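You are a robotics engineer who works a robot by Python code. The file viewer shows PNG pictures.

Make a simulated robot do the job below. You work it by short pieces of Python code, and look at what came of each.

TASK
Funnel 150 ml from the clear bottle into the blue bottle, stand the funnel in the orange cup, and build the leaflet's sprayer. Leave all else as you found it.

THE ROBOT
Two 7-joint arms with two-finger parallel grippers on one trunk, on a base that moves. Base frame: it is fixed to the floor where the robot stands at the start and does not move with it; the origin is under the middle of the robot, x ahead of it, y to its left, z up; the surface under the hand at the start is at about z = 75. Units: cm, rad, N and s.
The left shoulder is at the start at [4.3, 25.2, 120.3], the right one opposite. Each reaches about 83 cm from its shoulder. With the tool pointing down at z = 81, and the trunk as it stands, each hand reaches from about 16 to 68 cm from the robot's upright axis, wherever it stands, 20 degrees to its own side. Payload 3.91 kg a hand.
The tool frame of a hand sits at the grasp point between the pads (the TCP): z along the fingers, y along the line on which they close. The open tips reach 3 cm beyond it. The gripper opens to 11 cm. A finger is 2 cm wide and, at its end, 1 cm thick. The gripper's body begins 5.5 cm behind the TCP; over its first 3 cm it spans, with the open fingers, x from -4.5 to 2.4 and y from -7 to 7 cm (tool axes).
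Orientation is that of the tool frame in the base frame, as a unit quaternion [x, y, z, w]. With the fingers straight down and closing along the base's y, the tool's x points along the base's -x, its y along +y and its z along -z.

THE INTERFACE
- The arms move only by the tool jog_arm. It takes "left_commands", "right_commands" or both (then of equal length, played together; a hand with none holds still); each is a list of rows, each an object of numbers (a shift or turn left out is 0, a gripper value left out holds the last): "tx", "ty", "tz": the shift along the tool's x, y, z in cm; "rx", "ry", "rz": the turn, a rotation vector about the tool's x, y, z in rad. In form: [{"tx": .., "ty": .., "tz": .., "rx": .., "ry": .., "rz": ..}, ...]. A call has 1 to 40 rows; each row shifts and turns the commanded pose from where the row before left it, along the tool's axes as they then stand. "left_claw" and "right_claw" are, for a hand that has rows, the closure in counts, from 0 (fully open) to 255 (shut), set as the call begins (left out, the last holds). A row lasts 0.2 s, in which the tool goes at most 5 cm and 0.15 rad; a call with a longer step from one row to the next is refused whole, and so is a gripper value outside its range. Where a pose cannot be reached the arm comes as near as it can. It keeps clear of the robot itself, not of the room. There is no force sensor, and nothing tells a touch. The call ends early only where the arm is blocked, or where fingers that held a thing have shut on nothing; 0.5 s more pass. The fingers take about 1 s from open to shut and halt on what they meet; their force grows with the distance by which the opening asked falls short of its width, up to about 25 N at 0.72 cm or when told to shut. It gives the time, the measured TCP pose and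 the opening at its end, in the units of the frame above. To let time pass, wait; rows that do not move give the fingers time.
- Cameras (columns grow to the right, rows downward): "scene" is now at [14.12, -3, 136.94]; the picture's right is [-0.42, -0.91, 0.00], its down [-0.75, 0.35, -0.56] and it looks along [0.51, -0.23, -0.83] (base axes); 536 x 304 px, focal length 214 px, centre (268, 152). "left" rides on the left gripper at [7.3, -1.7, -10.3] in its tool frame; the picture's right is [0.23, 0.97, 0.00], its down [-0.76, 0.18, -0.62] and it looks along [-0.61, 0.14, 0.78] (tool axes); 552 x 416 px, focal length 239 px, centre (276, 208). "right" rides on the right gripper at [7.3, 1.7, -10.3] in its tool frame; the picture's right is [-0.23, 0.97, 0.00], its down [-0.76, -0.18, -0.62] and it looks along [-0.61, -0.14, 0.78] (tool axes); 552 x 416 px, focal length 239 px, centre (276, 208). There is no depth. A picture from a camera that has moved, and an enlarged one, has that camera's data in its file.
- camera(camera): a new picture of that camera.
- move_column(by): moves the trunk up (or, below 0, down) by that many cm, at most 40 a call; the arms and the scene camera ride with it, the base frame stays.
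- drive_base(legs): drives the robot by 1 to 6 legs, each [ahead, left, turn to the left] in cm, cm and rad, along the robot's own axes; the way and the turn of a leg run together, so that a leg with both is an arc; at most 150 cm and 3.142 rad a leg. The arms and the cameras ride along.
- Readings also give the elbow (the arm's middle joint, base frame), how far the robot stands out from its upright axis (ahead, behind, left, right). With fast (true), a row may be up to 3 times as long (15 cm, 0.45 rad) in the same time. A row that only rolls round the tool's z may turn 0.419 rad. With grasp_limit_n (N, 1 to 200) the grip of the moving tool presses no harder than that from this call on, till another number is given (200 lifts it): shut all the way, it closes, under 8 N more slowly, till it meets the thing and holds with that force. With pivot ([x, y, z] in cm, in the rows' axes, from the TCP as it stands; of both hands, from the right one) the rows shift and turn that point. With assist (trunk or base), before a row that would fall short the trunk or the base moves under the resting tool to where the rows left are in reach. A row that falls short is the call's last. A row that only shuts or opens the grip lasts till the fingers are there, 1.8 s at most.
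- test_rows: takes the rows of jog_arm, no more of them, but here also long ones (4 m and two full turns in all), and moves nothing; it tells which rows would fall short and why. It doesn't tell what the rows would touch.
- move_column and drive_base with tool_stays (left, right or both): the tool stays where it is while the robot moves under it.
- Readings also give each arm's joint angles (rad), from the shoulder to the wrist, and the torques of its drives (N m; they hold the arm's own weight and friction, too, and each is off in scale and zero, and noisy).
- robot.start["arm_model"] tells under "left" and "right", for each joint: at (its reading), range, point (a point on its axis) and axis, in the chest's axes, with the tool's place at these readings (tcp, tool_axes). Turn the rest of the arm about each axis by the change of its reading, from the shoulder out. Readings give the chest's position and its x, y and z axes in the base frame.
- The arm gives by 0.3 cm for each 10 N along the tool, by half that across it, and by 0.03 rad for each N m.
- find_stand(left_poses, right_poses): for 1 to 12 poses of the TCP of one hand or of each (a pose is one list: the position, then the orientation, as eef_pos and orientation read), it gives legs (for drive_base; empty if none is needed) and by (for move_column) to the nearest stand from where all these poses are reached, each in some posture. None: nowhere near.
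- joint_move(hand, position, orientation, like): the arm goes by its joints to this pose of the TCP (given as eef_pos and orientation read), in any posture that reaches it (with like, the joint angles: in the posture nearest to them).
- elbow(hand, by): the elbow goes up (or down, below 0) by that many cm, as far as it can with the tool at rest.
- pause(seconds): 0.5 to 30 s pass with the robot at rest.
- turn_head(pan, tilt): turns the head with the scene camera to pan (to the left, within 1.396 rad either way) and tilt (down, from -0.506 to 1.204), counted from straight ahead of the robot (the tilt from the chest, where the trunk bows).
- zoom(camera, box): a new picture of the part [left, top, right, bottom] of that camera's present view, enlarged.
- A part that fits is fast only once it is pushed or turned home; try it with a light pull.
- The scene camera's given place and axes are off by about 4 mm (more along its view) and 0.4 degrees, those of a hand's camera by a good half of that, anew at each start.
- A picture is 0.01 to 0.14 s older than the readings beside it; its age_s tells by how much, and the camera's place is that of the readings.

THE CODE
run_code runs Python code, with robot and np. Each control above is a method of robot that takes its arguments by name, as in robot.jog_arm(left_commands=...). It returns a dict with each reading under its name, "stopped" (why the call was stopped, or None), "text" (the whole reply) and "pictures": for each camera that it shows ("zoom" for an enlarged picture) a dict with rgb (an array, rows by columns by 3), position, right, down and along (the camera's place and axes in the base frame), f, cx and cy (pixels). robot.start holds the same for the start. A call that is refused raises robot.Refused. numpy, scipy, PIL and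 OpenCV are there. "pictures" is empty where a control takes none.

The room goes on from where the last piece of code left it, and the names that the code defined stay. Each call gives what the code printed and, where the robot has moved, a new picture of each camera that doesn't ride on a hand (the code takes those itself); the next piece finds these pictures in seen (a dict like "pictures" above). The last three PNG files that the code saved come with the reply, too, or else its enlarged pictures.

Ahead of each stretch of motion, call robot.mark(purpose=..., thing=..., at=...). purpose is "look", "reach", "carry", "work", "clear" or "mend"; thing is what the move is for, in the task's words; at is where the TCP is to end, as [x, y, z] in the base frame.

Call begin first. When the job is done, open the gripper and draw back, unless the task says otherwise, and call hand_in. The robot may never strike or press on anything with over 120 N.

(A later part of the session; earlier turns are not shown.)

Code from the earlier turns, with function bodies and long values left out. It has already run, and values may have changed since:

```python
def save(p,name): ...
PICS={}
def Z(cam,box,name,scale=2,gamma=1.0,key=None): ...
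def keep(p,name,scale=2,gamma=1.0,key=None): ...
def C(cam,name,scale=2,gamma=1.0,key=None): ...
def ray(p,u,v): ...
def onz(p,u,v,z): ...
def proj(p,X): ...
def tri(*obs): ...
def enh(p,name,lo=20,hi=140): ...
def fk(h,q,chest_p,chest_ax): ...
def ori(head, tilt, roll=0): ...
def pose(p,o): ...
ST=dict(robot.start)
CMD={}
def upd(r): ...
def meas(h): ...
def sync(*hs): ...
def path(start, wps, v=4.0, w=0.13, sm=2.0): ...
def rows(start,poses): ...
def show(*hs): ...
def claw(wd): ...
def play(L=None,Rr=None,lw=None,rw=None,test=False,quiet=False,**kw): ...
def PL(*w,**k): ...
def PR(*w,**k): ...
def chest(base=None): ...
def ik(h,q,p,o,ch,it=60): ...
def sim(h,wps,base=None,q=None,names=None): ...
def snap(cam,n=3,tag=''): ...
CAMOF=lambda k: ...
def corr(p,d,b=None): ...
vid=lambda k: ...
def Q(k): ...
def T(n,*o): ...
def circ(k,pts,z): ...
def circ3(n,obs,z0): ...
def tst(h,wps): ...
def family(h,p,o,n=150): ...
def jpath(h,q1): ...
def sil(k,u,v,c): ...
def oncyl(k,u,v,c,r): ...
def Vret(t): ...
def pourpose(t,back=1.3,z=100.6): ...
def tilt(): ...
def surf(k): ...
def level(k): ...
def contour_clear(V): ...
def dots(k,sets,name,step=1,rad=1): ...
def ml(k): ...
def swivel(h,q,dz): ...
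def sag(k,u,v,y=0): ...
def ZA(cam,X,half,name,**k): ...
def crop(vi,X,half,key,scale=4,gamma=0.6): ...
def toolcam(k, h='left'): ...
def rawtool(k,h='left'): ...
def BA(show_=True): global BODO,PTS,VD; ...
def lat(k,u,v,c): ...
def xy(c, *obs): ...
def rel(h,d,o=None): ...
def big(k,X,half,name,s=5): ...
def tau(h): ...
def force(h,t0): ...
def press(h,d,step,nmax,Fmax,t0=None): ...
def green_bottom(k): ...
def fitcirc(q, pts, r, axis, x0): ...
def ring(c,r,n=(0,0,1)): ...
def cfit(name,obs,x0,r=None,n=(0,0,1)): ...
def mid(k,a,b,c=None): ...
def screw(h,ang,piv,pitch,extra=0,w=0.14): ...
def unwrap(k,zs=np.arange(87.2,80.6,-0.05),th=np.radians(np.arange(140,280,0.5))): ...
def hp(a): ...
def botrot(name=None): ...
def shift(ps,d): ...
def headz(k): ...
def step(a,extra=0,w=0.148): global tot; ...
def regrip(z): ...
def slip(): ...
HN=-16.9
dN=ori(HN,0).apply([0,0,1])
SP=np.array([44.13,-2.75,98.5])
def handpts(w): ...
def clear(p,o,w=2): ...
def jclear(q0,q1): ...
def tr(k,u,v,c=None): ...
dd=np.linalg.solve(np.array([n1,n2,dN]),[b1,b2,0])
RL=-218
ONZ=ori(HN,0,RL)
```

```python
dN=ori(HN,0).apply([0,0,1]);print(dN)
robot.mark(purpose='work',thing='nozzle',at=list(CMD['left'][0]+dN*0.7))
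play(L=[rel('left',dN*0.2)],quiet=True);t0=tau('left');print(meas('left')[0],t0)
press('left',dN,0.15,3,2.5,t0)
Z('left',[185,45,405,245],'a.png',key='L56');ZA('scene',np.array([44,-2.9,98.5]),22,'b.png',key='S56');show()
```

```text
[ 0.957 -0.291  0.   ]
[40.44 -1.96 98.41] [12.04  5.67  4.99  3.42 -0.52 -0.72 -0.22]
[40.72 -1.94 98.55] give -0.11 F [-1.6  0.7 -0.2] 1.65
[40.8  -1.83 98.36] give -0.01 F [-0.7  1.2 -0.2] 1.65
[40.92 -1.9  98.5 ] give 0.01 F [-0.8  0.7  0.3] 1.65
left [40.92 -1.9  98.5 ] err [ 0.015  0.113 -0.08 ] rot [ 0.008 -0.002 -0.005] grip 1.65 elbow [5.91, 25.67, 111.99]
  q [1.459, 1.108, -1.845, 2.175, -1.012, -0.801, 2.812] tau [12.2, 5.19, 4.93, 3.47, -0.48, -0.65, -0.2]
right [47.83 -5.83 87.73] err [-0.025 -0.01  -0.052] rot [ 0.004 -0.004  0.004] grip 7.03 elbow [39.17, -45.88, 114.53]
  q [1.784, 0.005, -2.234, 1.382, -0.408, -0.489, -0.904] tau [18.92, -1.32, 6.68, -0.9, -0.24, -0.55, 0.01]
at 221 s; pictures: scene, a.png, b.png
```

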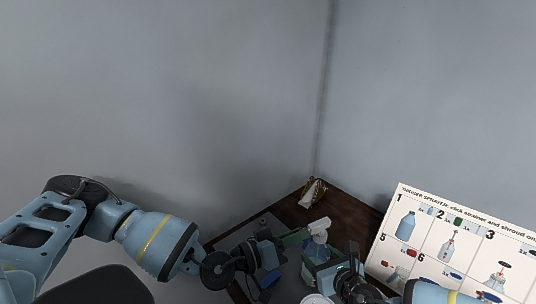

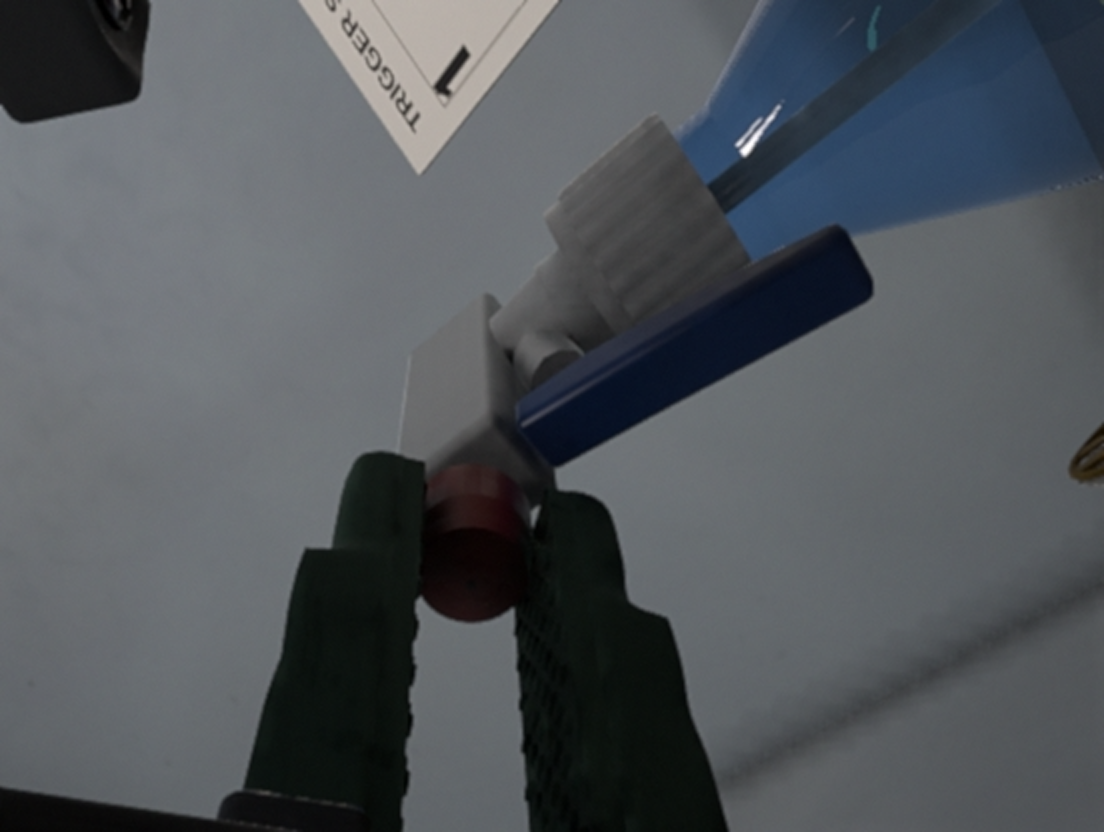

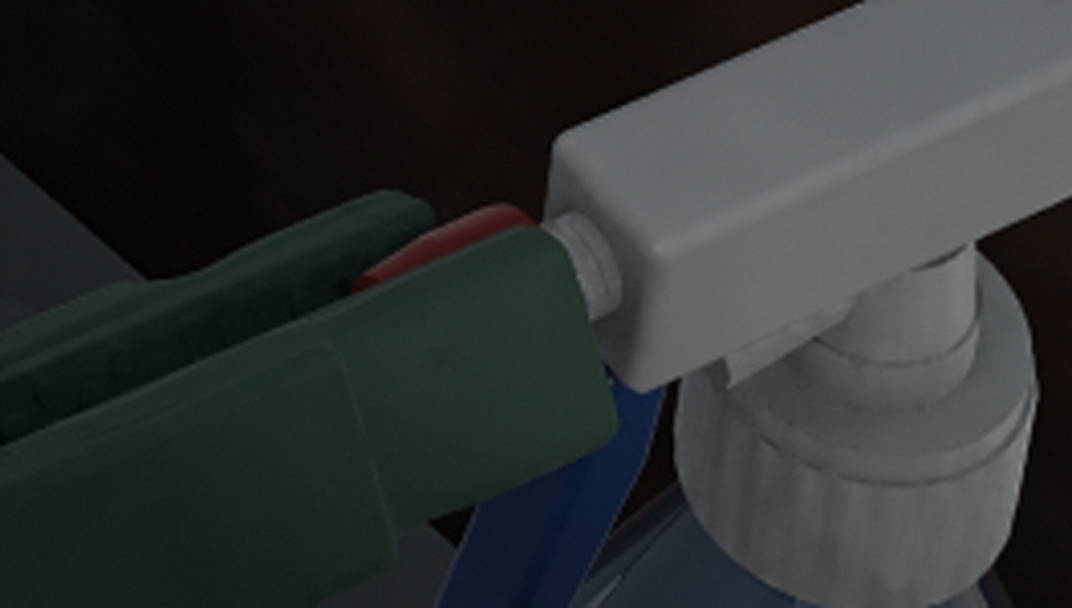

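```python
def regi(k1,k2,box):
    import cv2
    l,t,r_,b=box
    a=cv2.cvtColor(PICS[k1]['rgb'],cv2.COLOR_RGB2GRAY)[t:b,l:r_].astype(np.float32);c=cv2.cvtColor(PICS[k2]['rgb'],cv2.COLOR_RGB2GRAY).astype(np.float32)
    m=cv2.matchTemplate(c,a,cv2.TM_CCOEFF_NORMED);y,x=np.unravel_index(m.argmax(),m.shape)
    f=lambda a,b,c:0.5*(a-c)/(a-2*b+c)
    return np.array([x-l+f(*m[y,x-1:x+2]),y-t+f(*m[y-1:y+2,x]),m.max()])
print(regi('S55','S56',(630,100,1050,500)),regi('S55','S56',(200,200,480,450)))
press('left',dN,0.15,2,2.5,t0)
Z('left',[185,45,405,245],'a.png',key='L57');ZA('scene',np.array([44,-2.9,98.5]),22,'b.png',key='S57');show()
print(regi('S55','S57',(660,100,1050,500)),regi('S55','S57',(200,200,480,450)))
```

```text
[1.139 1.696 0.994] [ 51.873 -20.073   0.989]
[40.94 -2.   98.37] give 0.10 F [-2.5  1.6  0.8] 1.65
left [40.94 -2.   98.37] err [-0.109  0.057 -0.21 ] rot [ 0.005  0.    -0.003] grip 1.65 elbow [6.24, 25.78, 112.28]
  q [1.459, 1.105, -1.843, 2.175, -1.009, -0.803, 2.808] tau [12.57, 4.78, 4.96, 3.35, -0.47, -0.51, -0.22]
right [47.84 -5.85 87.73] err [-0.015 -0.03  -0.052] rot [ 0.002 -0.002  0.002] grip 7.03 elbow [38.93, -46.05, 114.49]
  q [1.782, 0.007, -2.232, 1.382, -0.412, -0.489, -0.902] tau [18.03, -1.21, 7.47, -0.32, -0.58, -0.34, -0.02]
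[4.389 1.786 0.994] [ 59.631 -17.126   0.986]
at 222 s; pictures: scene, a.png, b.png
```

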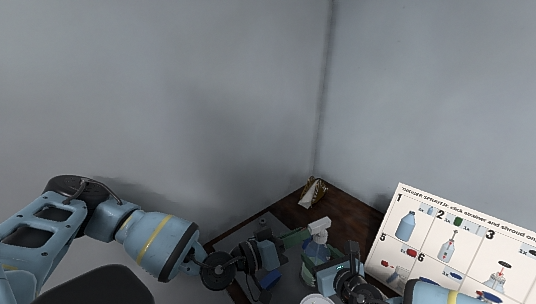

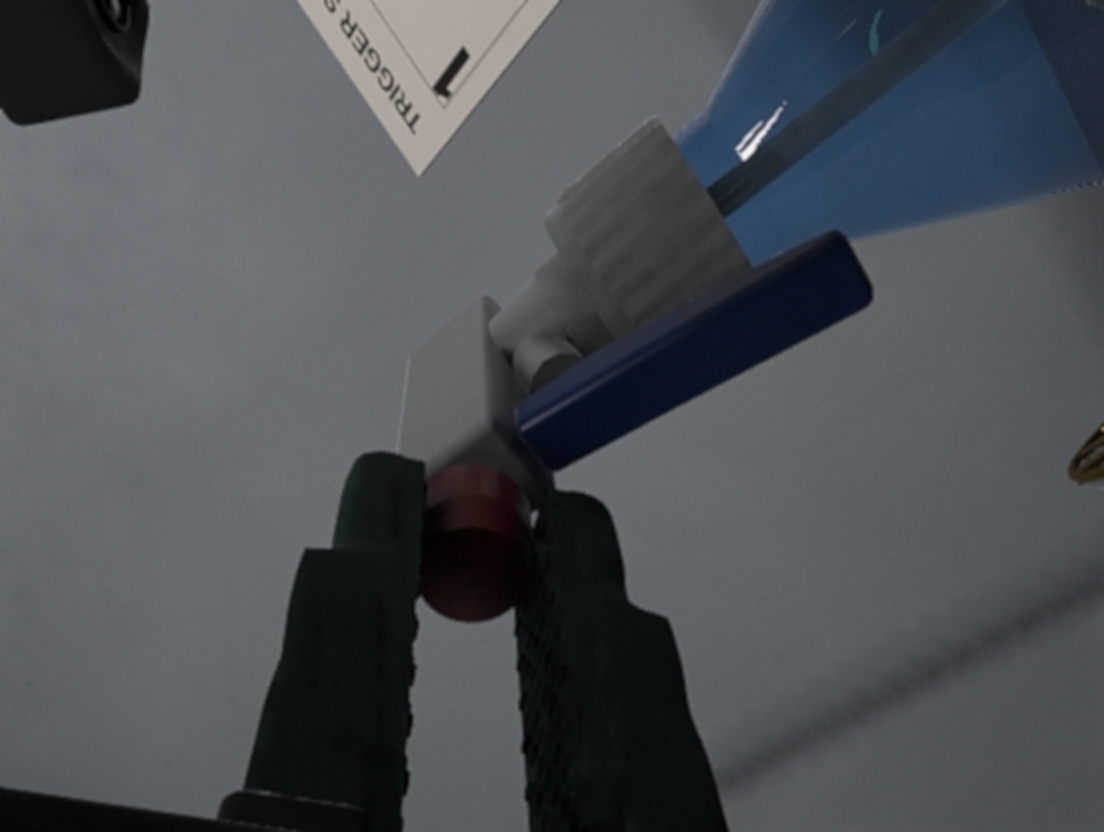

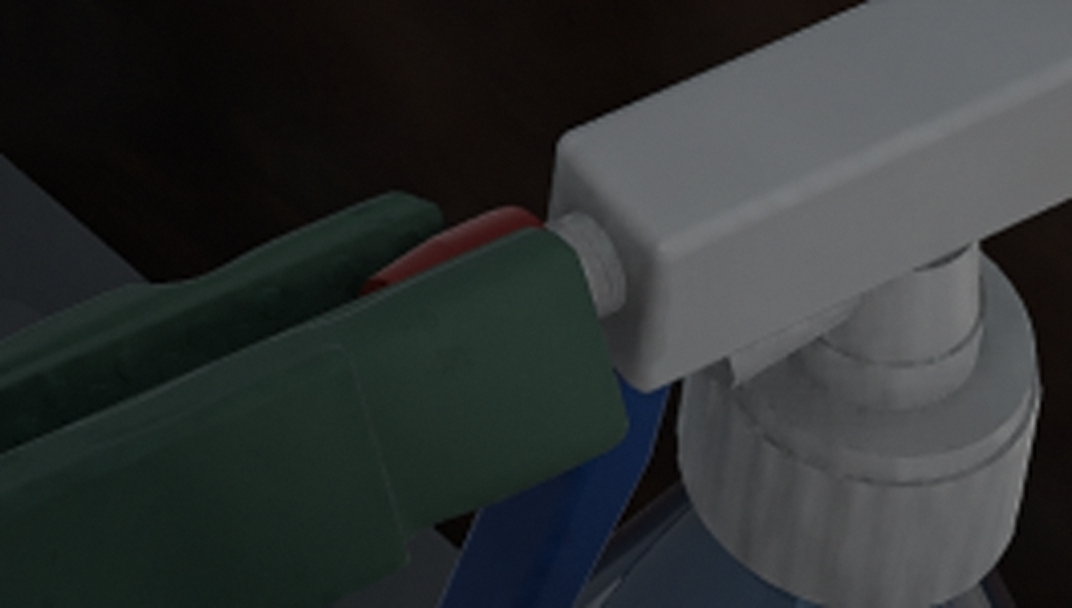

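```python
xT=CMD['left'][1].apply([1,0,0]);print(xT)
play(L=[rel('left',-xT*0.13+dN*0.05)],quiet=True);print(force('left',t0).round(1))
Z('left',[185,45,405,245],'a.png',key='L58');ZA('scene',np.array([44,-2.9,98.5]),22,'b.png',key='S58');show()
print(regi('S55','S58',(660,100,1050,500)),regi('S55','S58',(200,200,480,450)))
```

```text
[-0.179 -0.589 -0.788]
[-0.   1.3  0.5]
left [41.08 -1.9  98.7 ] err [-0.04   0.094  0.018] rot [ 0.003  0.    -0.004] grip 1.65 elbow [6.29, 25.65, 112.14]
  q [1.461, 1.101, -1.84, 2.169, -1.007, -0.799, 2.808] tau [12.52, 5.51, 4.78, 3.98, -0.39, -0.37, -0.21]
right [47.8  -5.83 87.73] err [-0.055 -0.01  -0.052] rot [ 0.004 -0.004  0.004] grip 7.03 elbow [38.86, -45.55, 114.38]
  q [1.784, 0.007, -2.234, 1.382, -0.41, -0.489, -0.904] tau [18.38, -0.97, 7.14, -0.61, -0.51, -0.59, 0.05]
[-0.286  2.619  0.995] [ 70.685 -32.034   0.975]
at 223 s; pictures: scene, a.png, b.png
```

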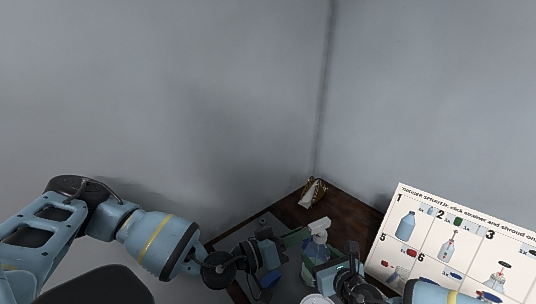

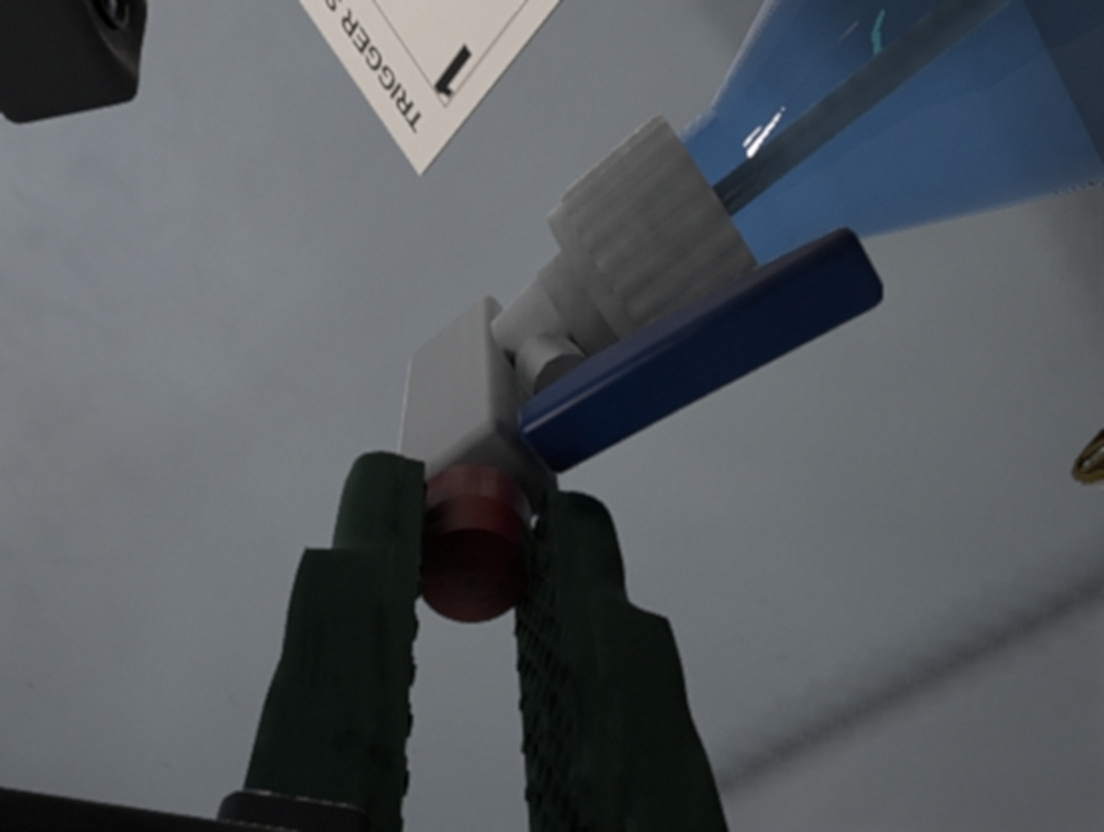

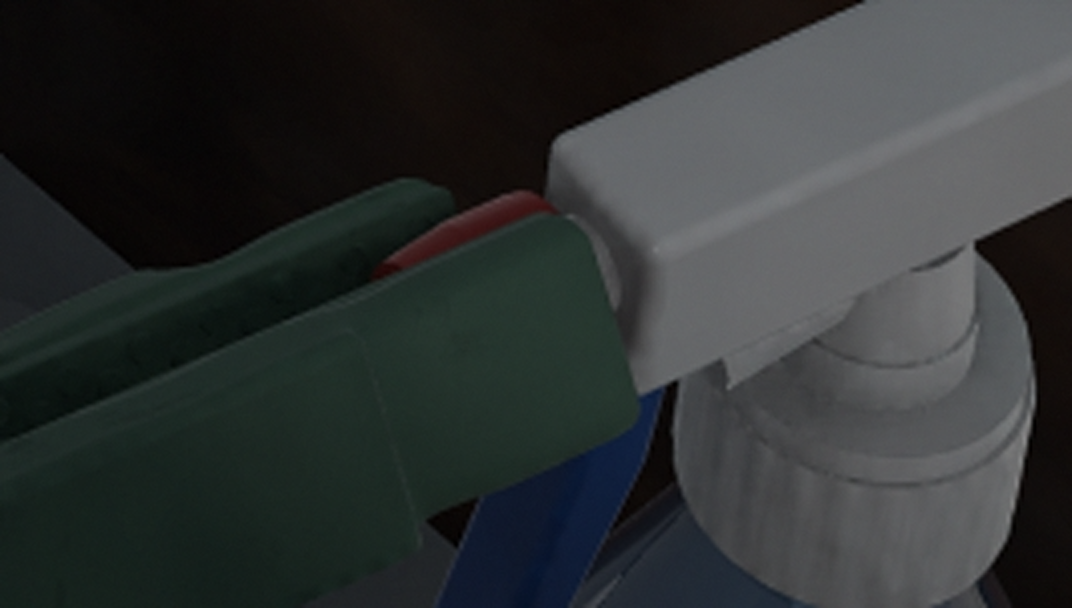

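```python
press('left',dN,0.13,3,2.5,t0)
Z('left',[185,45,405,245],'a.png',key='L59');ZA('scene',np.array([44,-2.9,98.5]),22,'b.png',key='S59');show()
print(regi('S55','S59',(680,100,1050,500)),regi('S55','S59',(200,200,480,450)))
```

```text
[41.12 -1.88 98.71] give 0.10 F [-1.5  0.3  0.4] 1.65
[41.34 -2.04 98.61] give -0.03 F [-3.3  1.9  0.4] 1.65
left [41.34 -2.04 98.61] err [-0.028  0.03  -0.072] rot [ 0.006 -0.    -0.004] grip 1.65 elbow [5.87, 25.93, 112.15]
  q [1.461, 1.1, -1.838, 2.168, -1.002, -0.796, 2.806] tau [12.9, 4.55, 5.34, 3.48, -0.37, -0.57, -0.27]
right [47.95 -5.92 87.9 ] err [ 0.095 -0.1    0.118] rot [0.002 0.002 0.001] grip 7.03 elbow [39.19, -45.53, 114.55]
  q [1.784, 0.007, -2.232, 1.381, -0.41, -0.485, -0.902] tau [18.15, -1.25, 7.4, -0.04, -0.55, -0.34, -0.01]
[ 6.308 -1.774  0.991] [ 77.881 -39.196   0.97 ]
at 224 s; pictures: scene, a.png, b.png
```

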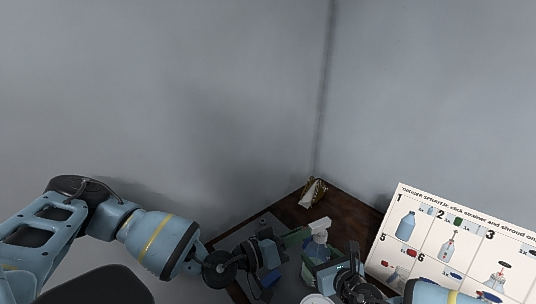

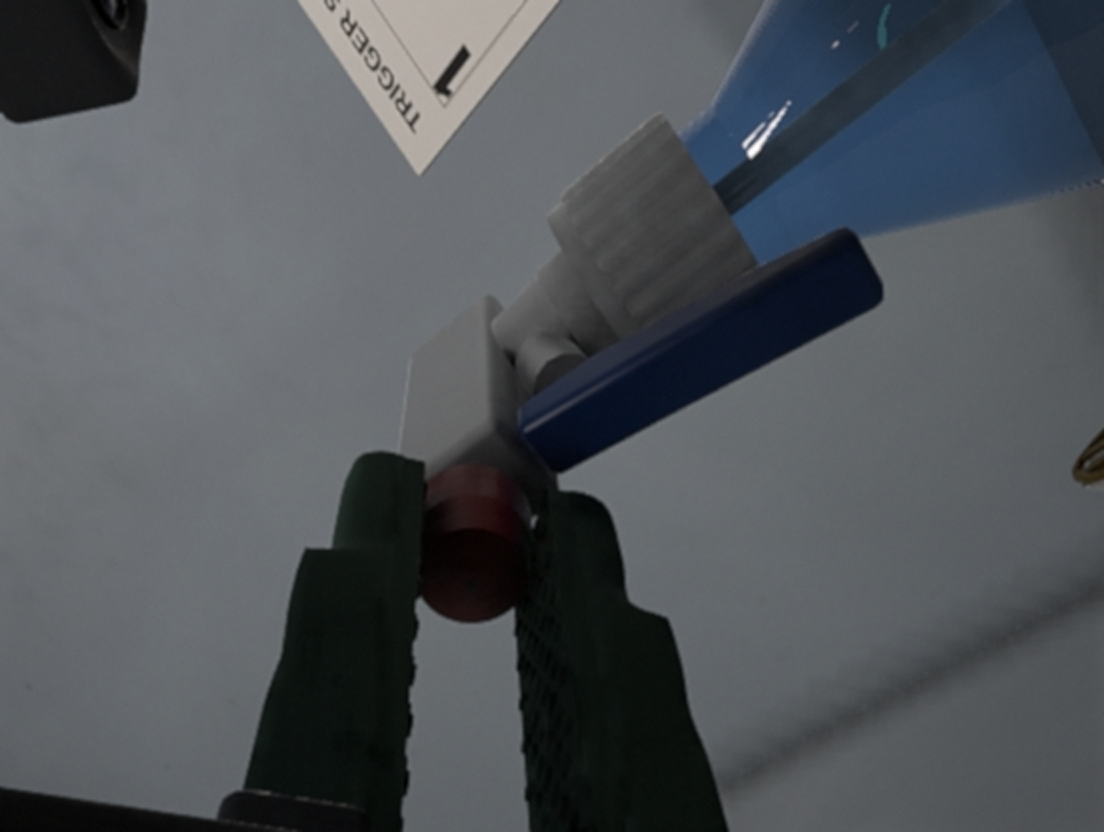

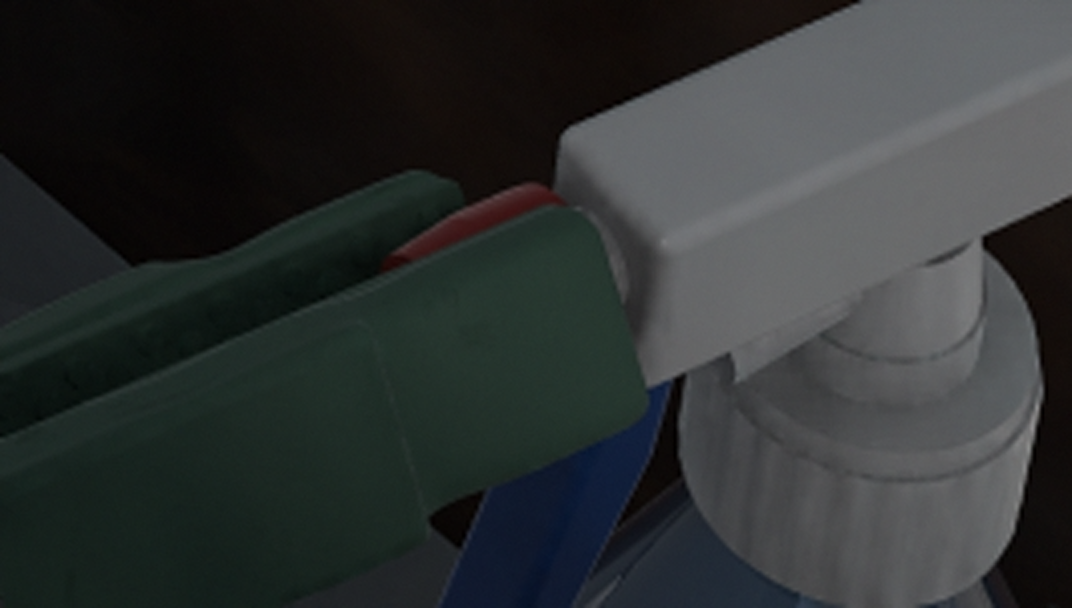

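```python
PN0=CMD['left'][0].copy();PIVN=[0.1,0,3.0]
robot.mark(purpose='work',thing='nozzle',at=list(PN0+dN*0.2))
play(L=screw('left',np.radians(180),PIVN,0.22,w=0.3),quiet=True);print(force('left',t0).round(1))
Z('left',[185,45,405,245],'a.png',key='L60');ZA('scene',np.array([44,-2.9,98.5]),22,'b.png',key='S60');show()
print(regi('S55','S60',(680,100,1050,500)),regi('S55','S60',(200,200,480,450)))
```

```text
[-6.3  4.5  5.3]
left [41.32 -2.16 98.56] err [-0.118  0.06   0.036] rot [ 0.006 -0.002 -0.004] grip 1.65 elbow [9.25, 25.11, 115.2]
  q [1.724, 1.035, -2.155, 2.166, -0.998, -0.929, -0.234] tau [12.32, 2.79, 3.55, 2.84, -0.14, 0.23, -0.24]
right [48.02 -5.92 87.8 ] err [ 0.165 -0.1    0.018] rot [ 0.005  0.002 -0.003] grip 7.03 elbow [39.12, -45.85, 114.55]
  q [1.778, 0.01, -2.231, 1.382, -0.414, -0.489, -0.901] tau [18.48, -3.1, 7.58, 0.77, -0.61, -0.03, -0.04]
[15.729  6.086  0.99 ] [ 98.739 -36.029   0.952]
at 226 s; pictures: scene, a.png, b.png
```

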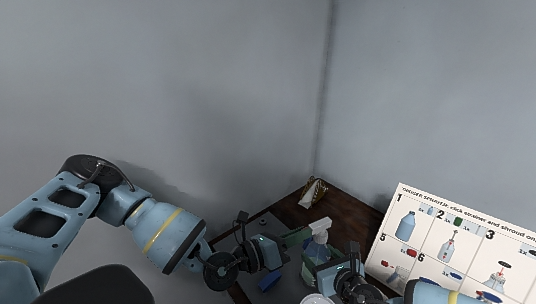

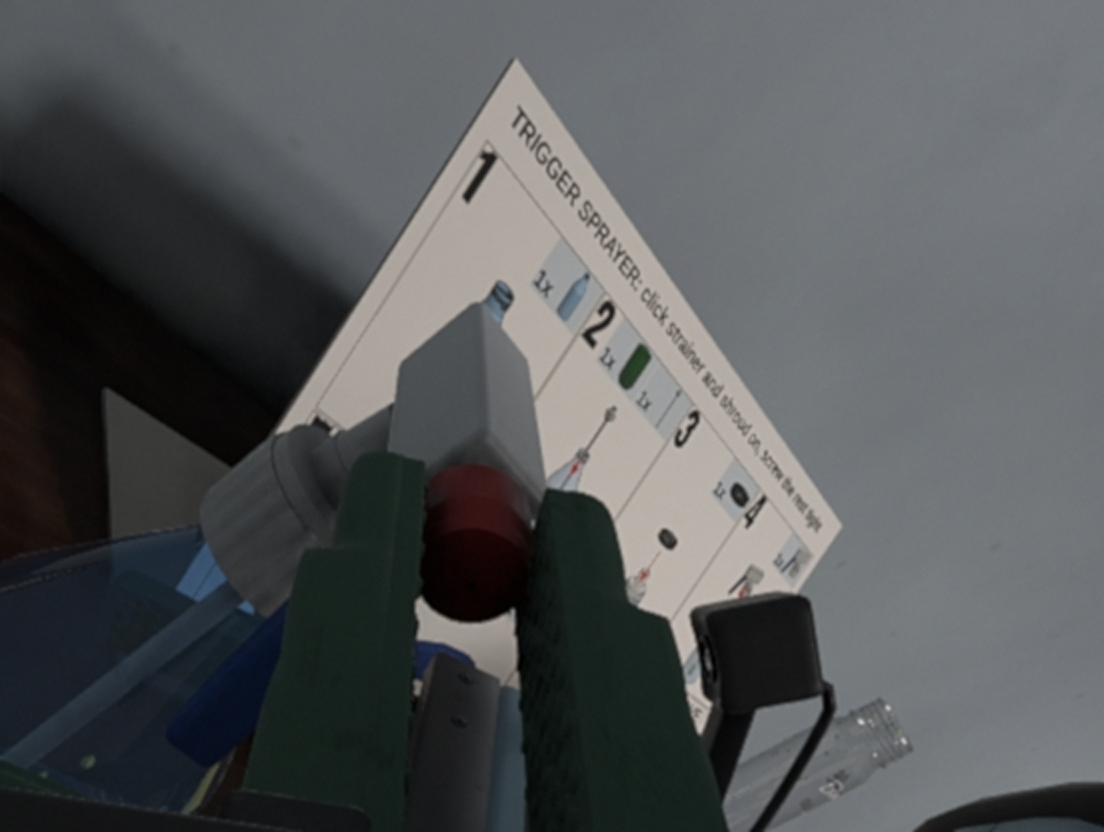

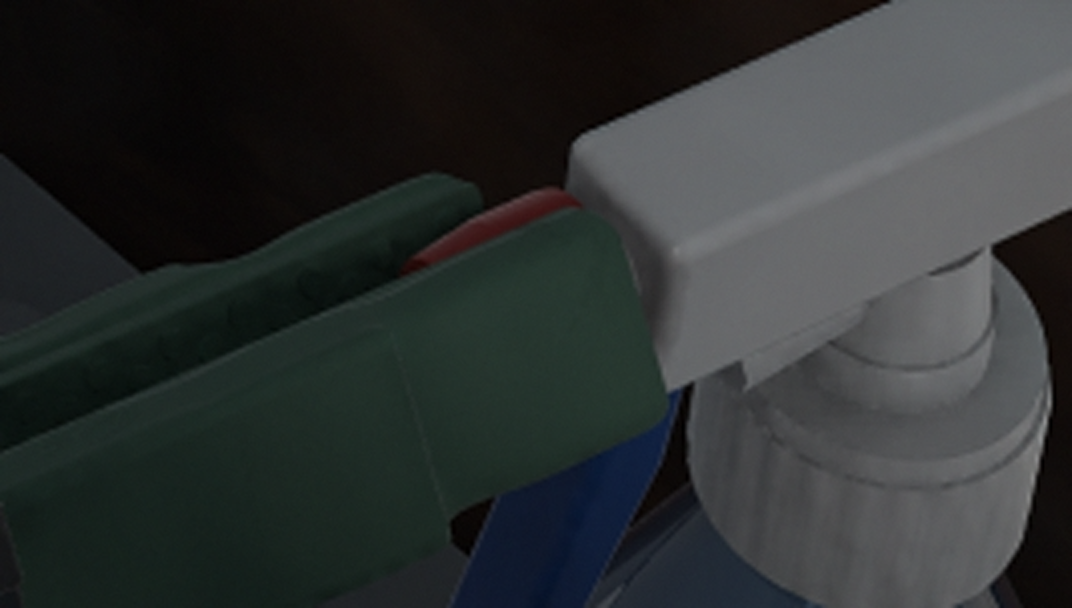

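```python
PIVN=[0.0,0,3.0];xT=CMD['left'][1].apply([1,0,0]);print(xT)
ps=shift(screw('left',np.radians(145),PIVN,0.25,w=0.3),xT*0.17-dN*0.06)
print(robot.test_rows(left_commands=rows(CMD['left'],ps))['text'])
print(np.min([clear(p,o) for p,o in ps],0))
print(robot.start['arm_model']['left'].keys() if isinstance(robot.start['arm_model']['left'],dict) else '')
```

```text
[0.179 0.589 0.788]
every row is in reach
[2.497 5.733 0.   ]
dict_keys(['at', 'range', 'point', 'axis', 'slides', 'tcp', 'tool_axes'])
at 226 s; pictures: scene
```

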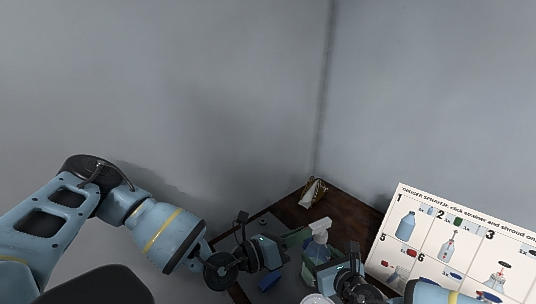

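```python
print(robot.start['arm_model']['left']['range'])
play(L=ps,quiet=True);print(force('left',t0).round(1))
Z('left',[185,45,405,245],'a.png',key='L61');ZA('scene',np.array([44,-2.9,98.5]),22,'b.png',key='S61');show()
print(regi('S55','S61',(700,100,1050,500)))
```

```text
[[-1.15192, 2.96706], [-0.40143, 2.56563], [-2.56563, 2.56563], [0.03491, 2.51327], [-2.86234, 2.86234], [-2.00713, 2.00713], [-3.00197, 3.00197]]
[-6.4  3.4  3.5]
left [41.42 -1.99 98.6 ] err [-0.087  0.142 -0.058] rot [ 0.006 -0.004 -0.003] grip 1.65 elbow [10.69, 24.63, 116.53]
  q [1.799, 1.004, -2.251, 2.162, -0.997, -0.974, -2.728] tau [13.47, 1.74, 3.89, 2.72, -0.19, -0.4, -0.2]
right [48.02 -5.88 87.79] err [ 0.165 -0.06   0.008] rot [ 0.002  0.001 -0.003] grip 7.03 elbow [38.77, -45.52, 114.74]
  q [1.782, 0.007, -2.234, 1.381, -0.407, -0.489, -0.902] tau [18.16, -2.59, 8.05, 0.95, -0.75, -0.22, -0.03]
[8.998 1.374 0.993]
at 229 s; pictures: scene, a.png, b.png
```

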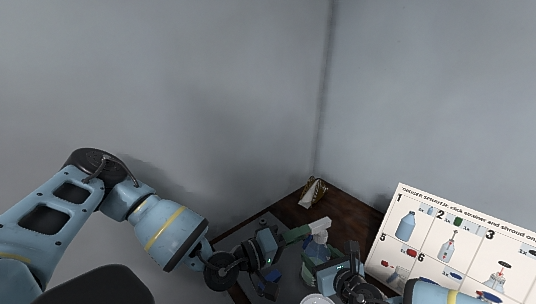

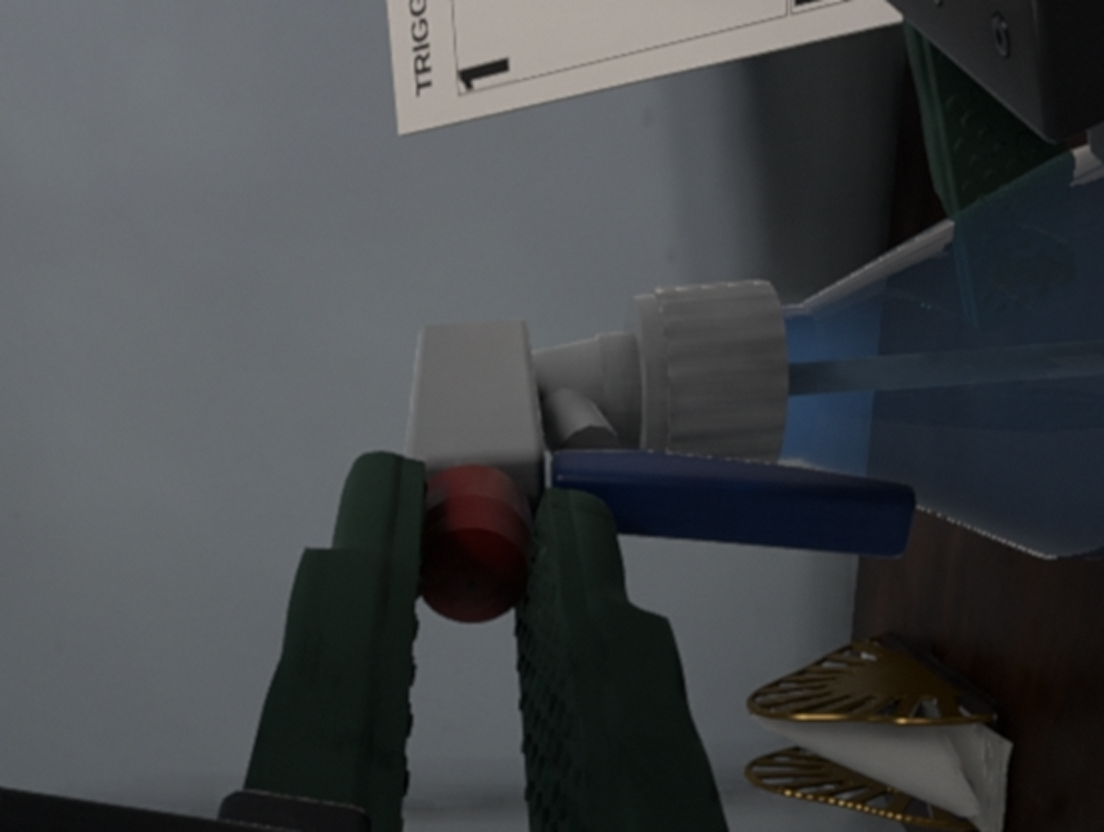

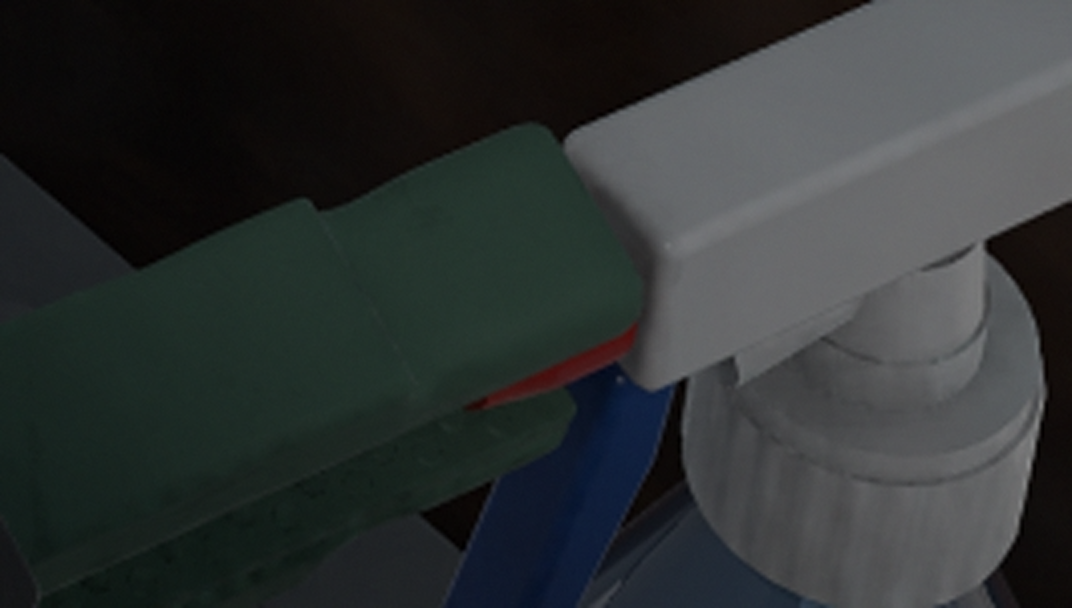

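```python
robot.mark(purpose='work',thing='nozzle',at=list(CMD['left'][0]))
hold=[rel('left',-dN*0.1),rel('left',-dN*0.15)]
ps=[(p-dN*0.15,o) for p,o in shift(screw('left',np.radians(-325),PIVN,0,w=0.4),-dN*0.12)]
print(robot.test_rows(left_commands=rows(CMD['left'],hold+ps))['text'])
play(L=hold,lw=2.8,quiet=True);print(ST['left_grip_width'])
ZA('scene',np.array([44,-2.9,98.5]),22,'c.png',key='S62a')
if ST['left_grip_width']>2.4:
    play(L=ps,quiet=True)
Z('left',[185,45,405,245],'a.png',key='L62');ZA('scene',np.array([44,-2.9,98.5]),22,'b.png',key='S62');show()
print(regi('S55','S62',(700,100,1050,500)))
```

```text
every row is in reach
2.85
left [41.38 -2.02 98.53] err [ 0.131  0.033 -0.128] rot [-0.004  0.003 -0.   ] grip 2.85 elbow [2.28, 24.56, 106.71]
  q [0.965, 1.093, -1.26, 2.169, -0.948, -0.604, 2.602] tau [12.06, 8.11, 5.06, 4.29, -0.56, -0.45, -0.16]
right [47.88 -5.86 87.69] err [ 0.025 -0.04  -0.092] rot [-0.    -0.002 -0.   ] grip 7.03 elbow [39.17, -45.72, 114.84]
  q [1.787, 0.003, -2.238, 1.384, -0.401, -0.49, -0.906] tau [18.87, -0.66, 7.91, -1.02, -0.52, -0.63, 0.1]
[-2.337  2.817  0.993]
at 233 s; pictures: scene, c.png, a.png, b.png
```

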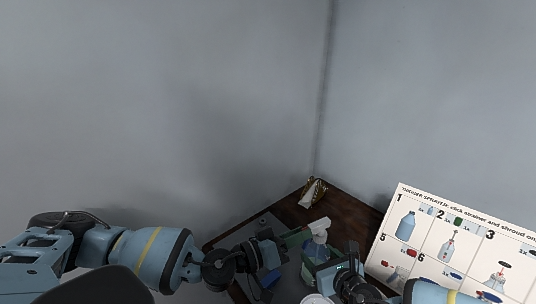

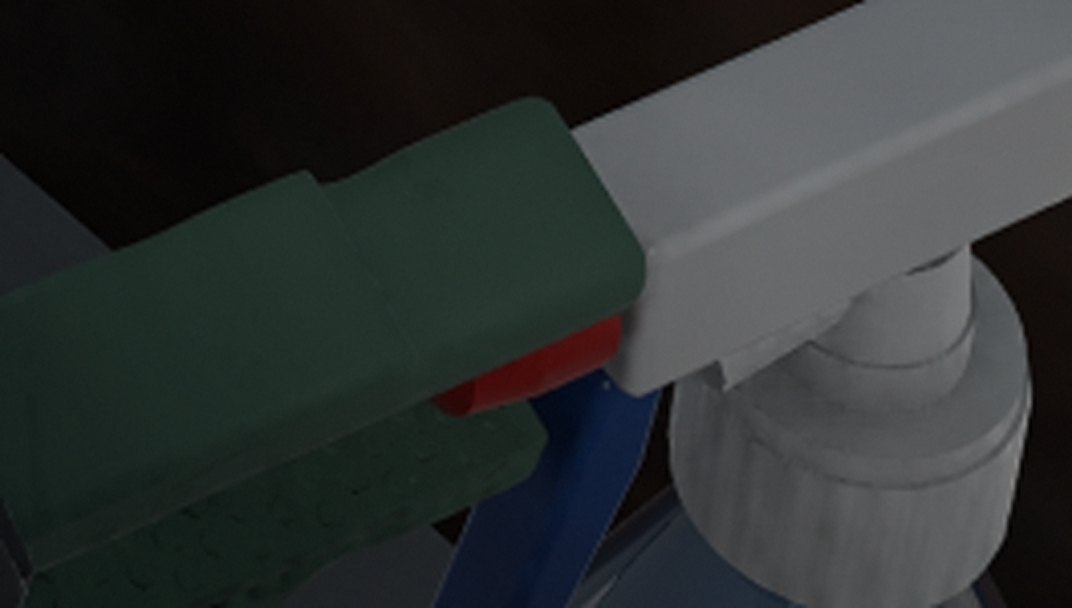

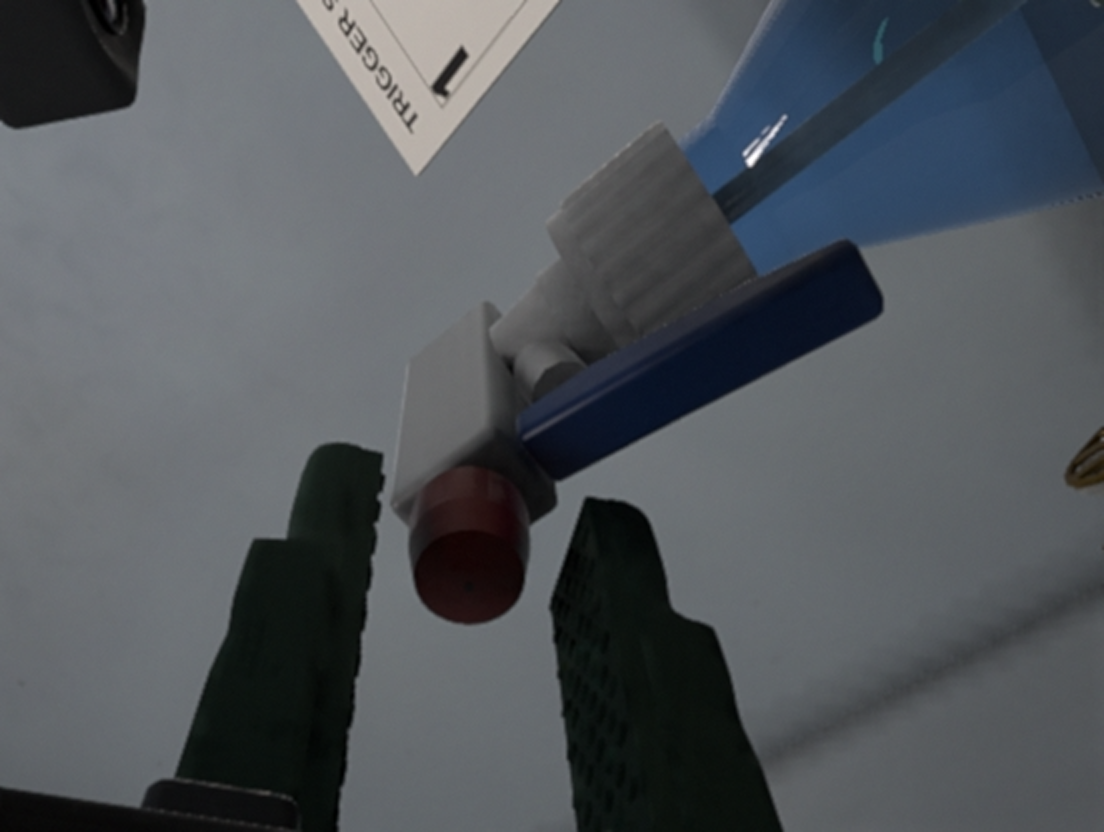

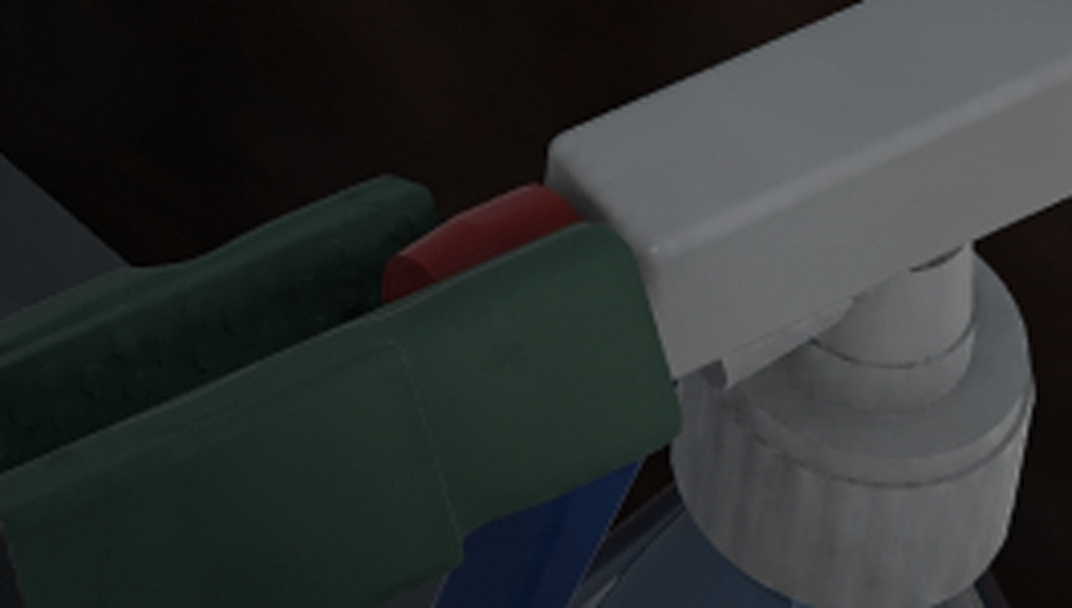

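```python
play(L=[rel('left',[0,0,0])],lw=0,quiet=True);t0=tau('left');print(ST['left_grip_width'],t0)
def rollerr(): return (CMD['left'][1].inv()*meas('left')[1]).as_rotvec()[2]
tot=0
for a in [120,50,50,50,45]:
    r=play(L=screw('left',np.radians(a),PIVN,0.2,w=0.3),quiet=True);tot+=a
    print(tot,'tau7',tau('left')[6],'rollerr %.3f'%rollerr(),force('left',t0).round(1),ST['left_grip_width'],ST['left_joint angles'][6],tau('right'))
    if tau('left')[6]<-0.33 or r['stopped']: break
Z('left',[185,45,405,245],'a.png',key='L63');ZA('scene',np.array([44,-2.9,98.5]),22,'b.png',key='S63');show()
print(regi('S55','S63',(700,100,1050,500)))
```

```text
1.66 [12.01  8.21  4.99  4.53 -0.43 -0.48 -0.24]
120 tau7 -0.2 rollerr -0.000 [-2.7  2.9 -1. ] 1.66 0.639 [18.91 -0.49  7.86 -0.92 -0.43 -0.64  0.05]
170 tau7 -0.27 rollerr 0.009 [-7.   3.7  4.3] 1.66 -0.176 [19.87 -1.27  7.77 -1.01 -0.19 -0.64  0.16]
220 tau7 -0.19 rollerr 0.013 [-7.6  4.2  4.6] 1.66 -1.012 [19.56 -1.47  7.34 -0.83 -0.42 -0.61  0.06]
270 tau7 -0.16 rollerr 0.008 [-8.5  3.6  5.2] 1.66 -1.822 [19.57 -0.77  7.2  -0.27 -0.51 -0.57  0.1 ]
315 tau7 -0.21 rollerr 0.004 [-8.9  3.2  2.2] 1.66 -2.59 [18.97 -0.46  7.8  -0.52 -0.54 -0.64  0.07]
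left [41.39 -2.11 98.66] err [-0.026 -0.006  0.002] rot [ 0.004 -0.002 -0.002] grip 1.66 elbow [9.48, 25.02, 115.3]
  q [1.723, 1.033, -2.154, 2.166, -0.997, -0.93, -2.59] tau [13.0, 3.27, 4.58, 2.8, -0.61, -0.7, -0.21]
right [47.89 -5.86 87.69] err [ 0.035 -0.04  -0.092] rot [-0.002  0.    -0.   ] grip 7.03 elbow [38.99, -45.81, 114.66]
  q [1.785, 0.003, -2.236, 1.384, -0.403, -0.49, -0.906] tau [18.97, -0.46, 7.8, -0.52, -0.54, -0.64, 0.07]
[-1.025  2.931  0.993]
at 240 s; pictures: scene, a.png, b.png
```

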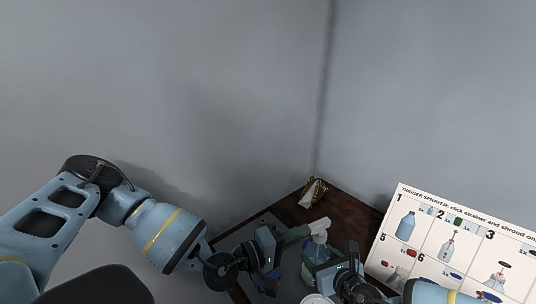

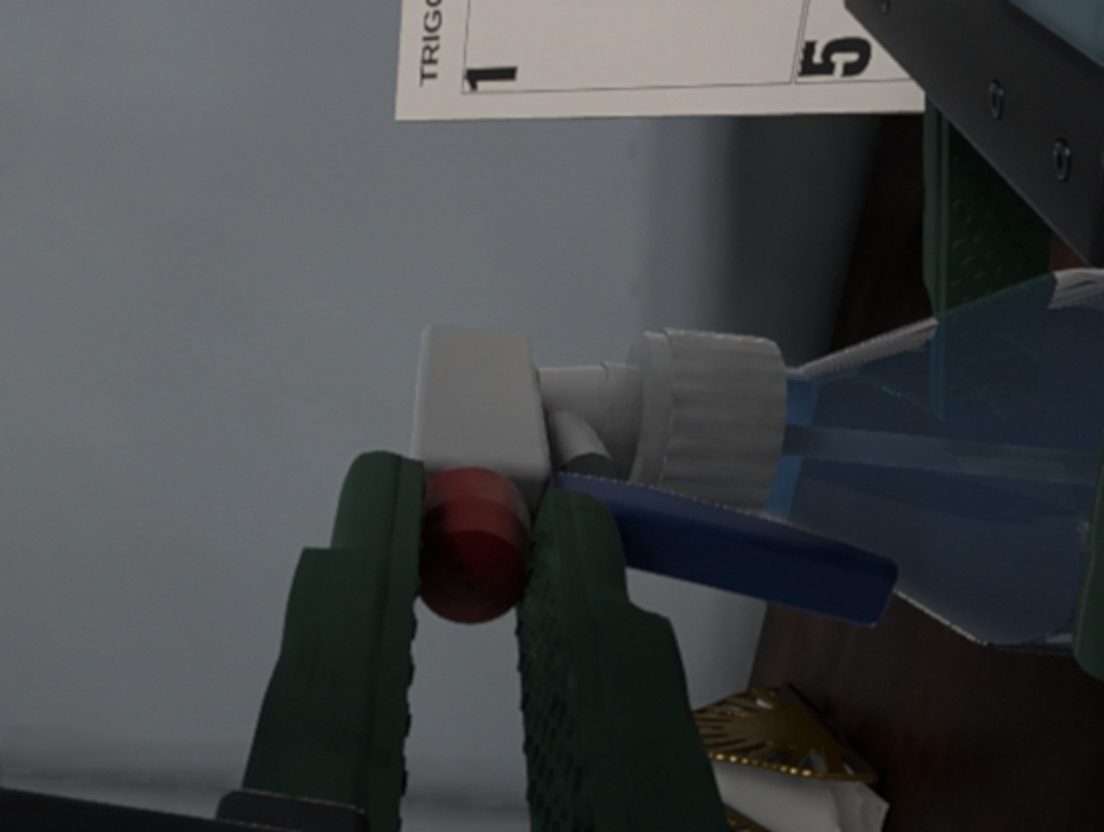

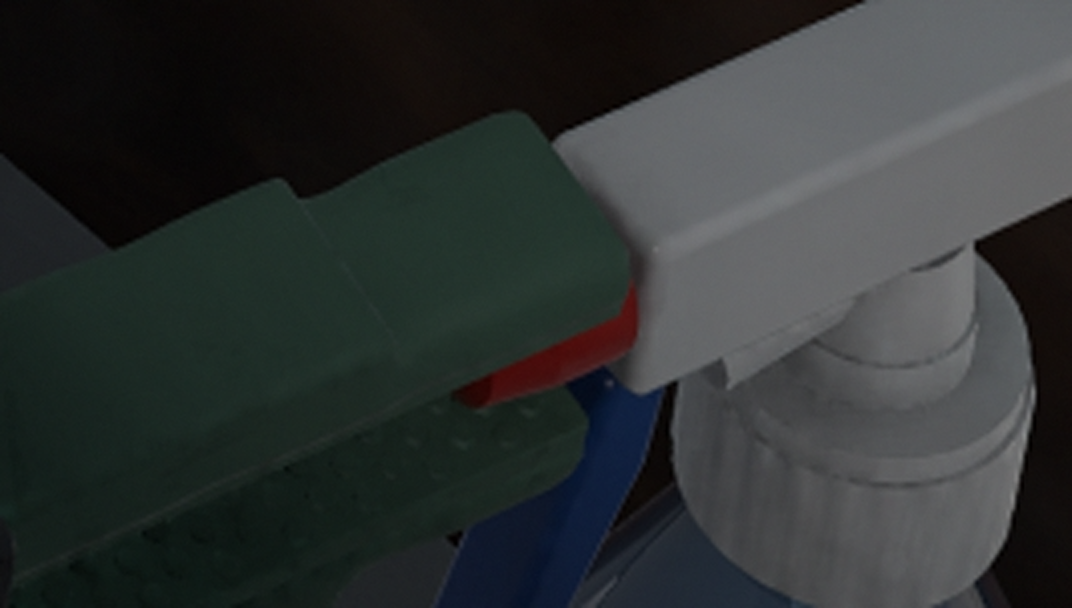

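```python
ps=shift(screw('left',np.radians(-230),PIVN,0,w=0.4),-dN*0.08)
play(L=[rel('left',[0,0,0])],lw=2.7,quiet=True);print(ST['left_grip_width'])
if ST['left_grip_width']>2.4:
    play(L=ps,quiet=True)
Z('left',[205,95,345,210],'a.png',key='L64');ZA('scene',np.array([44,-2.9,98.5]),22,'b.png',key='S64');show()
print(regi('S55','S64',(700,100,1050,500)))
```

```text
2.68
left [41.33 -1.89 98.52] err [-0.01   0.191 -0.138] rot [-0.001 -0.001 -0.004] grip 2.68 elbow [3.7, 25.19, 108.62]
  q [1.131, 1.108, -1.452, 2.162, -0.983, -0.665, 1.204] tau [11.54, 7.88, 5.2, 4.24, -0.46, -0.53, -0.21]
right [47.89 -5.86 87.69] err [ 0.035 -0.04  -0.092] rot [0.    0.    0.001] grip 7.03 elbow [38.99, -45.81, 114.66]
  q [1.785, 0.003, -2.236, 1.382, -0.403, -0.49, -0.906] tau [19.18, -0.78, 7.46, -0.77, -0.43, -0.7, 0.09]
[-1.917  3.547  0.992]
at 243 s; pictures: scene, a.png, b.png
```

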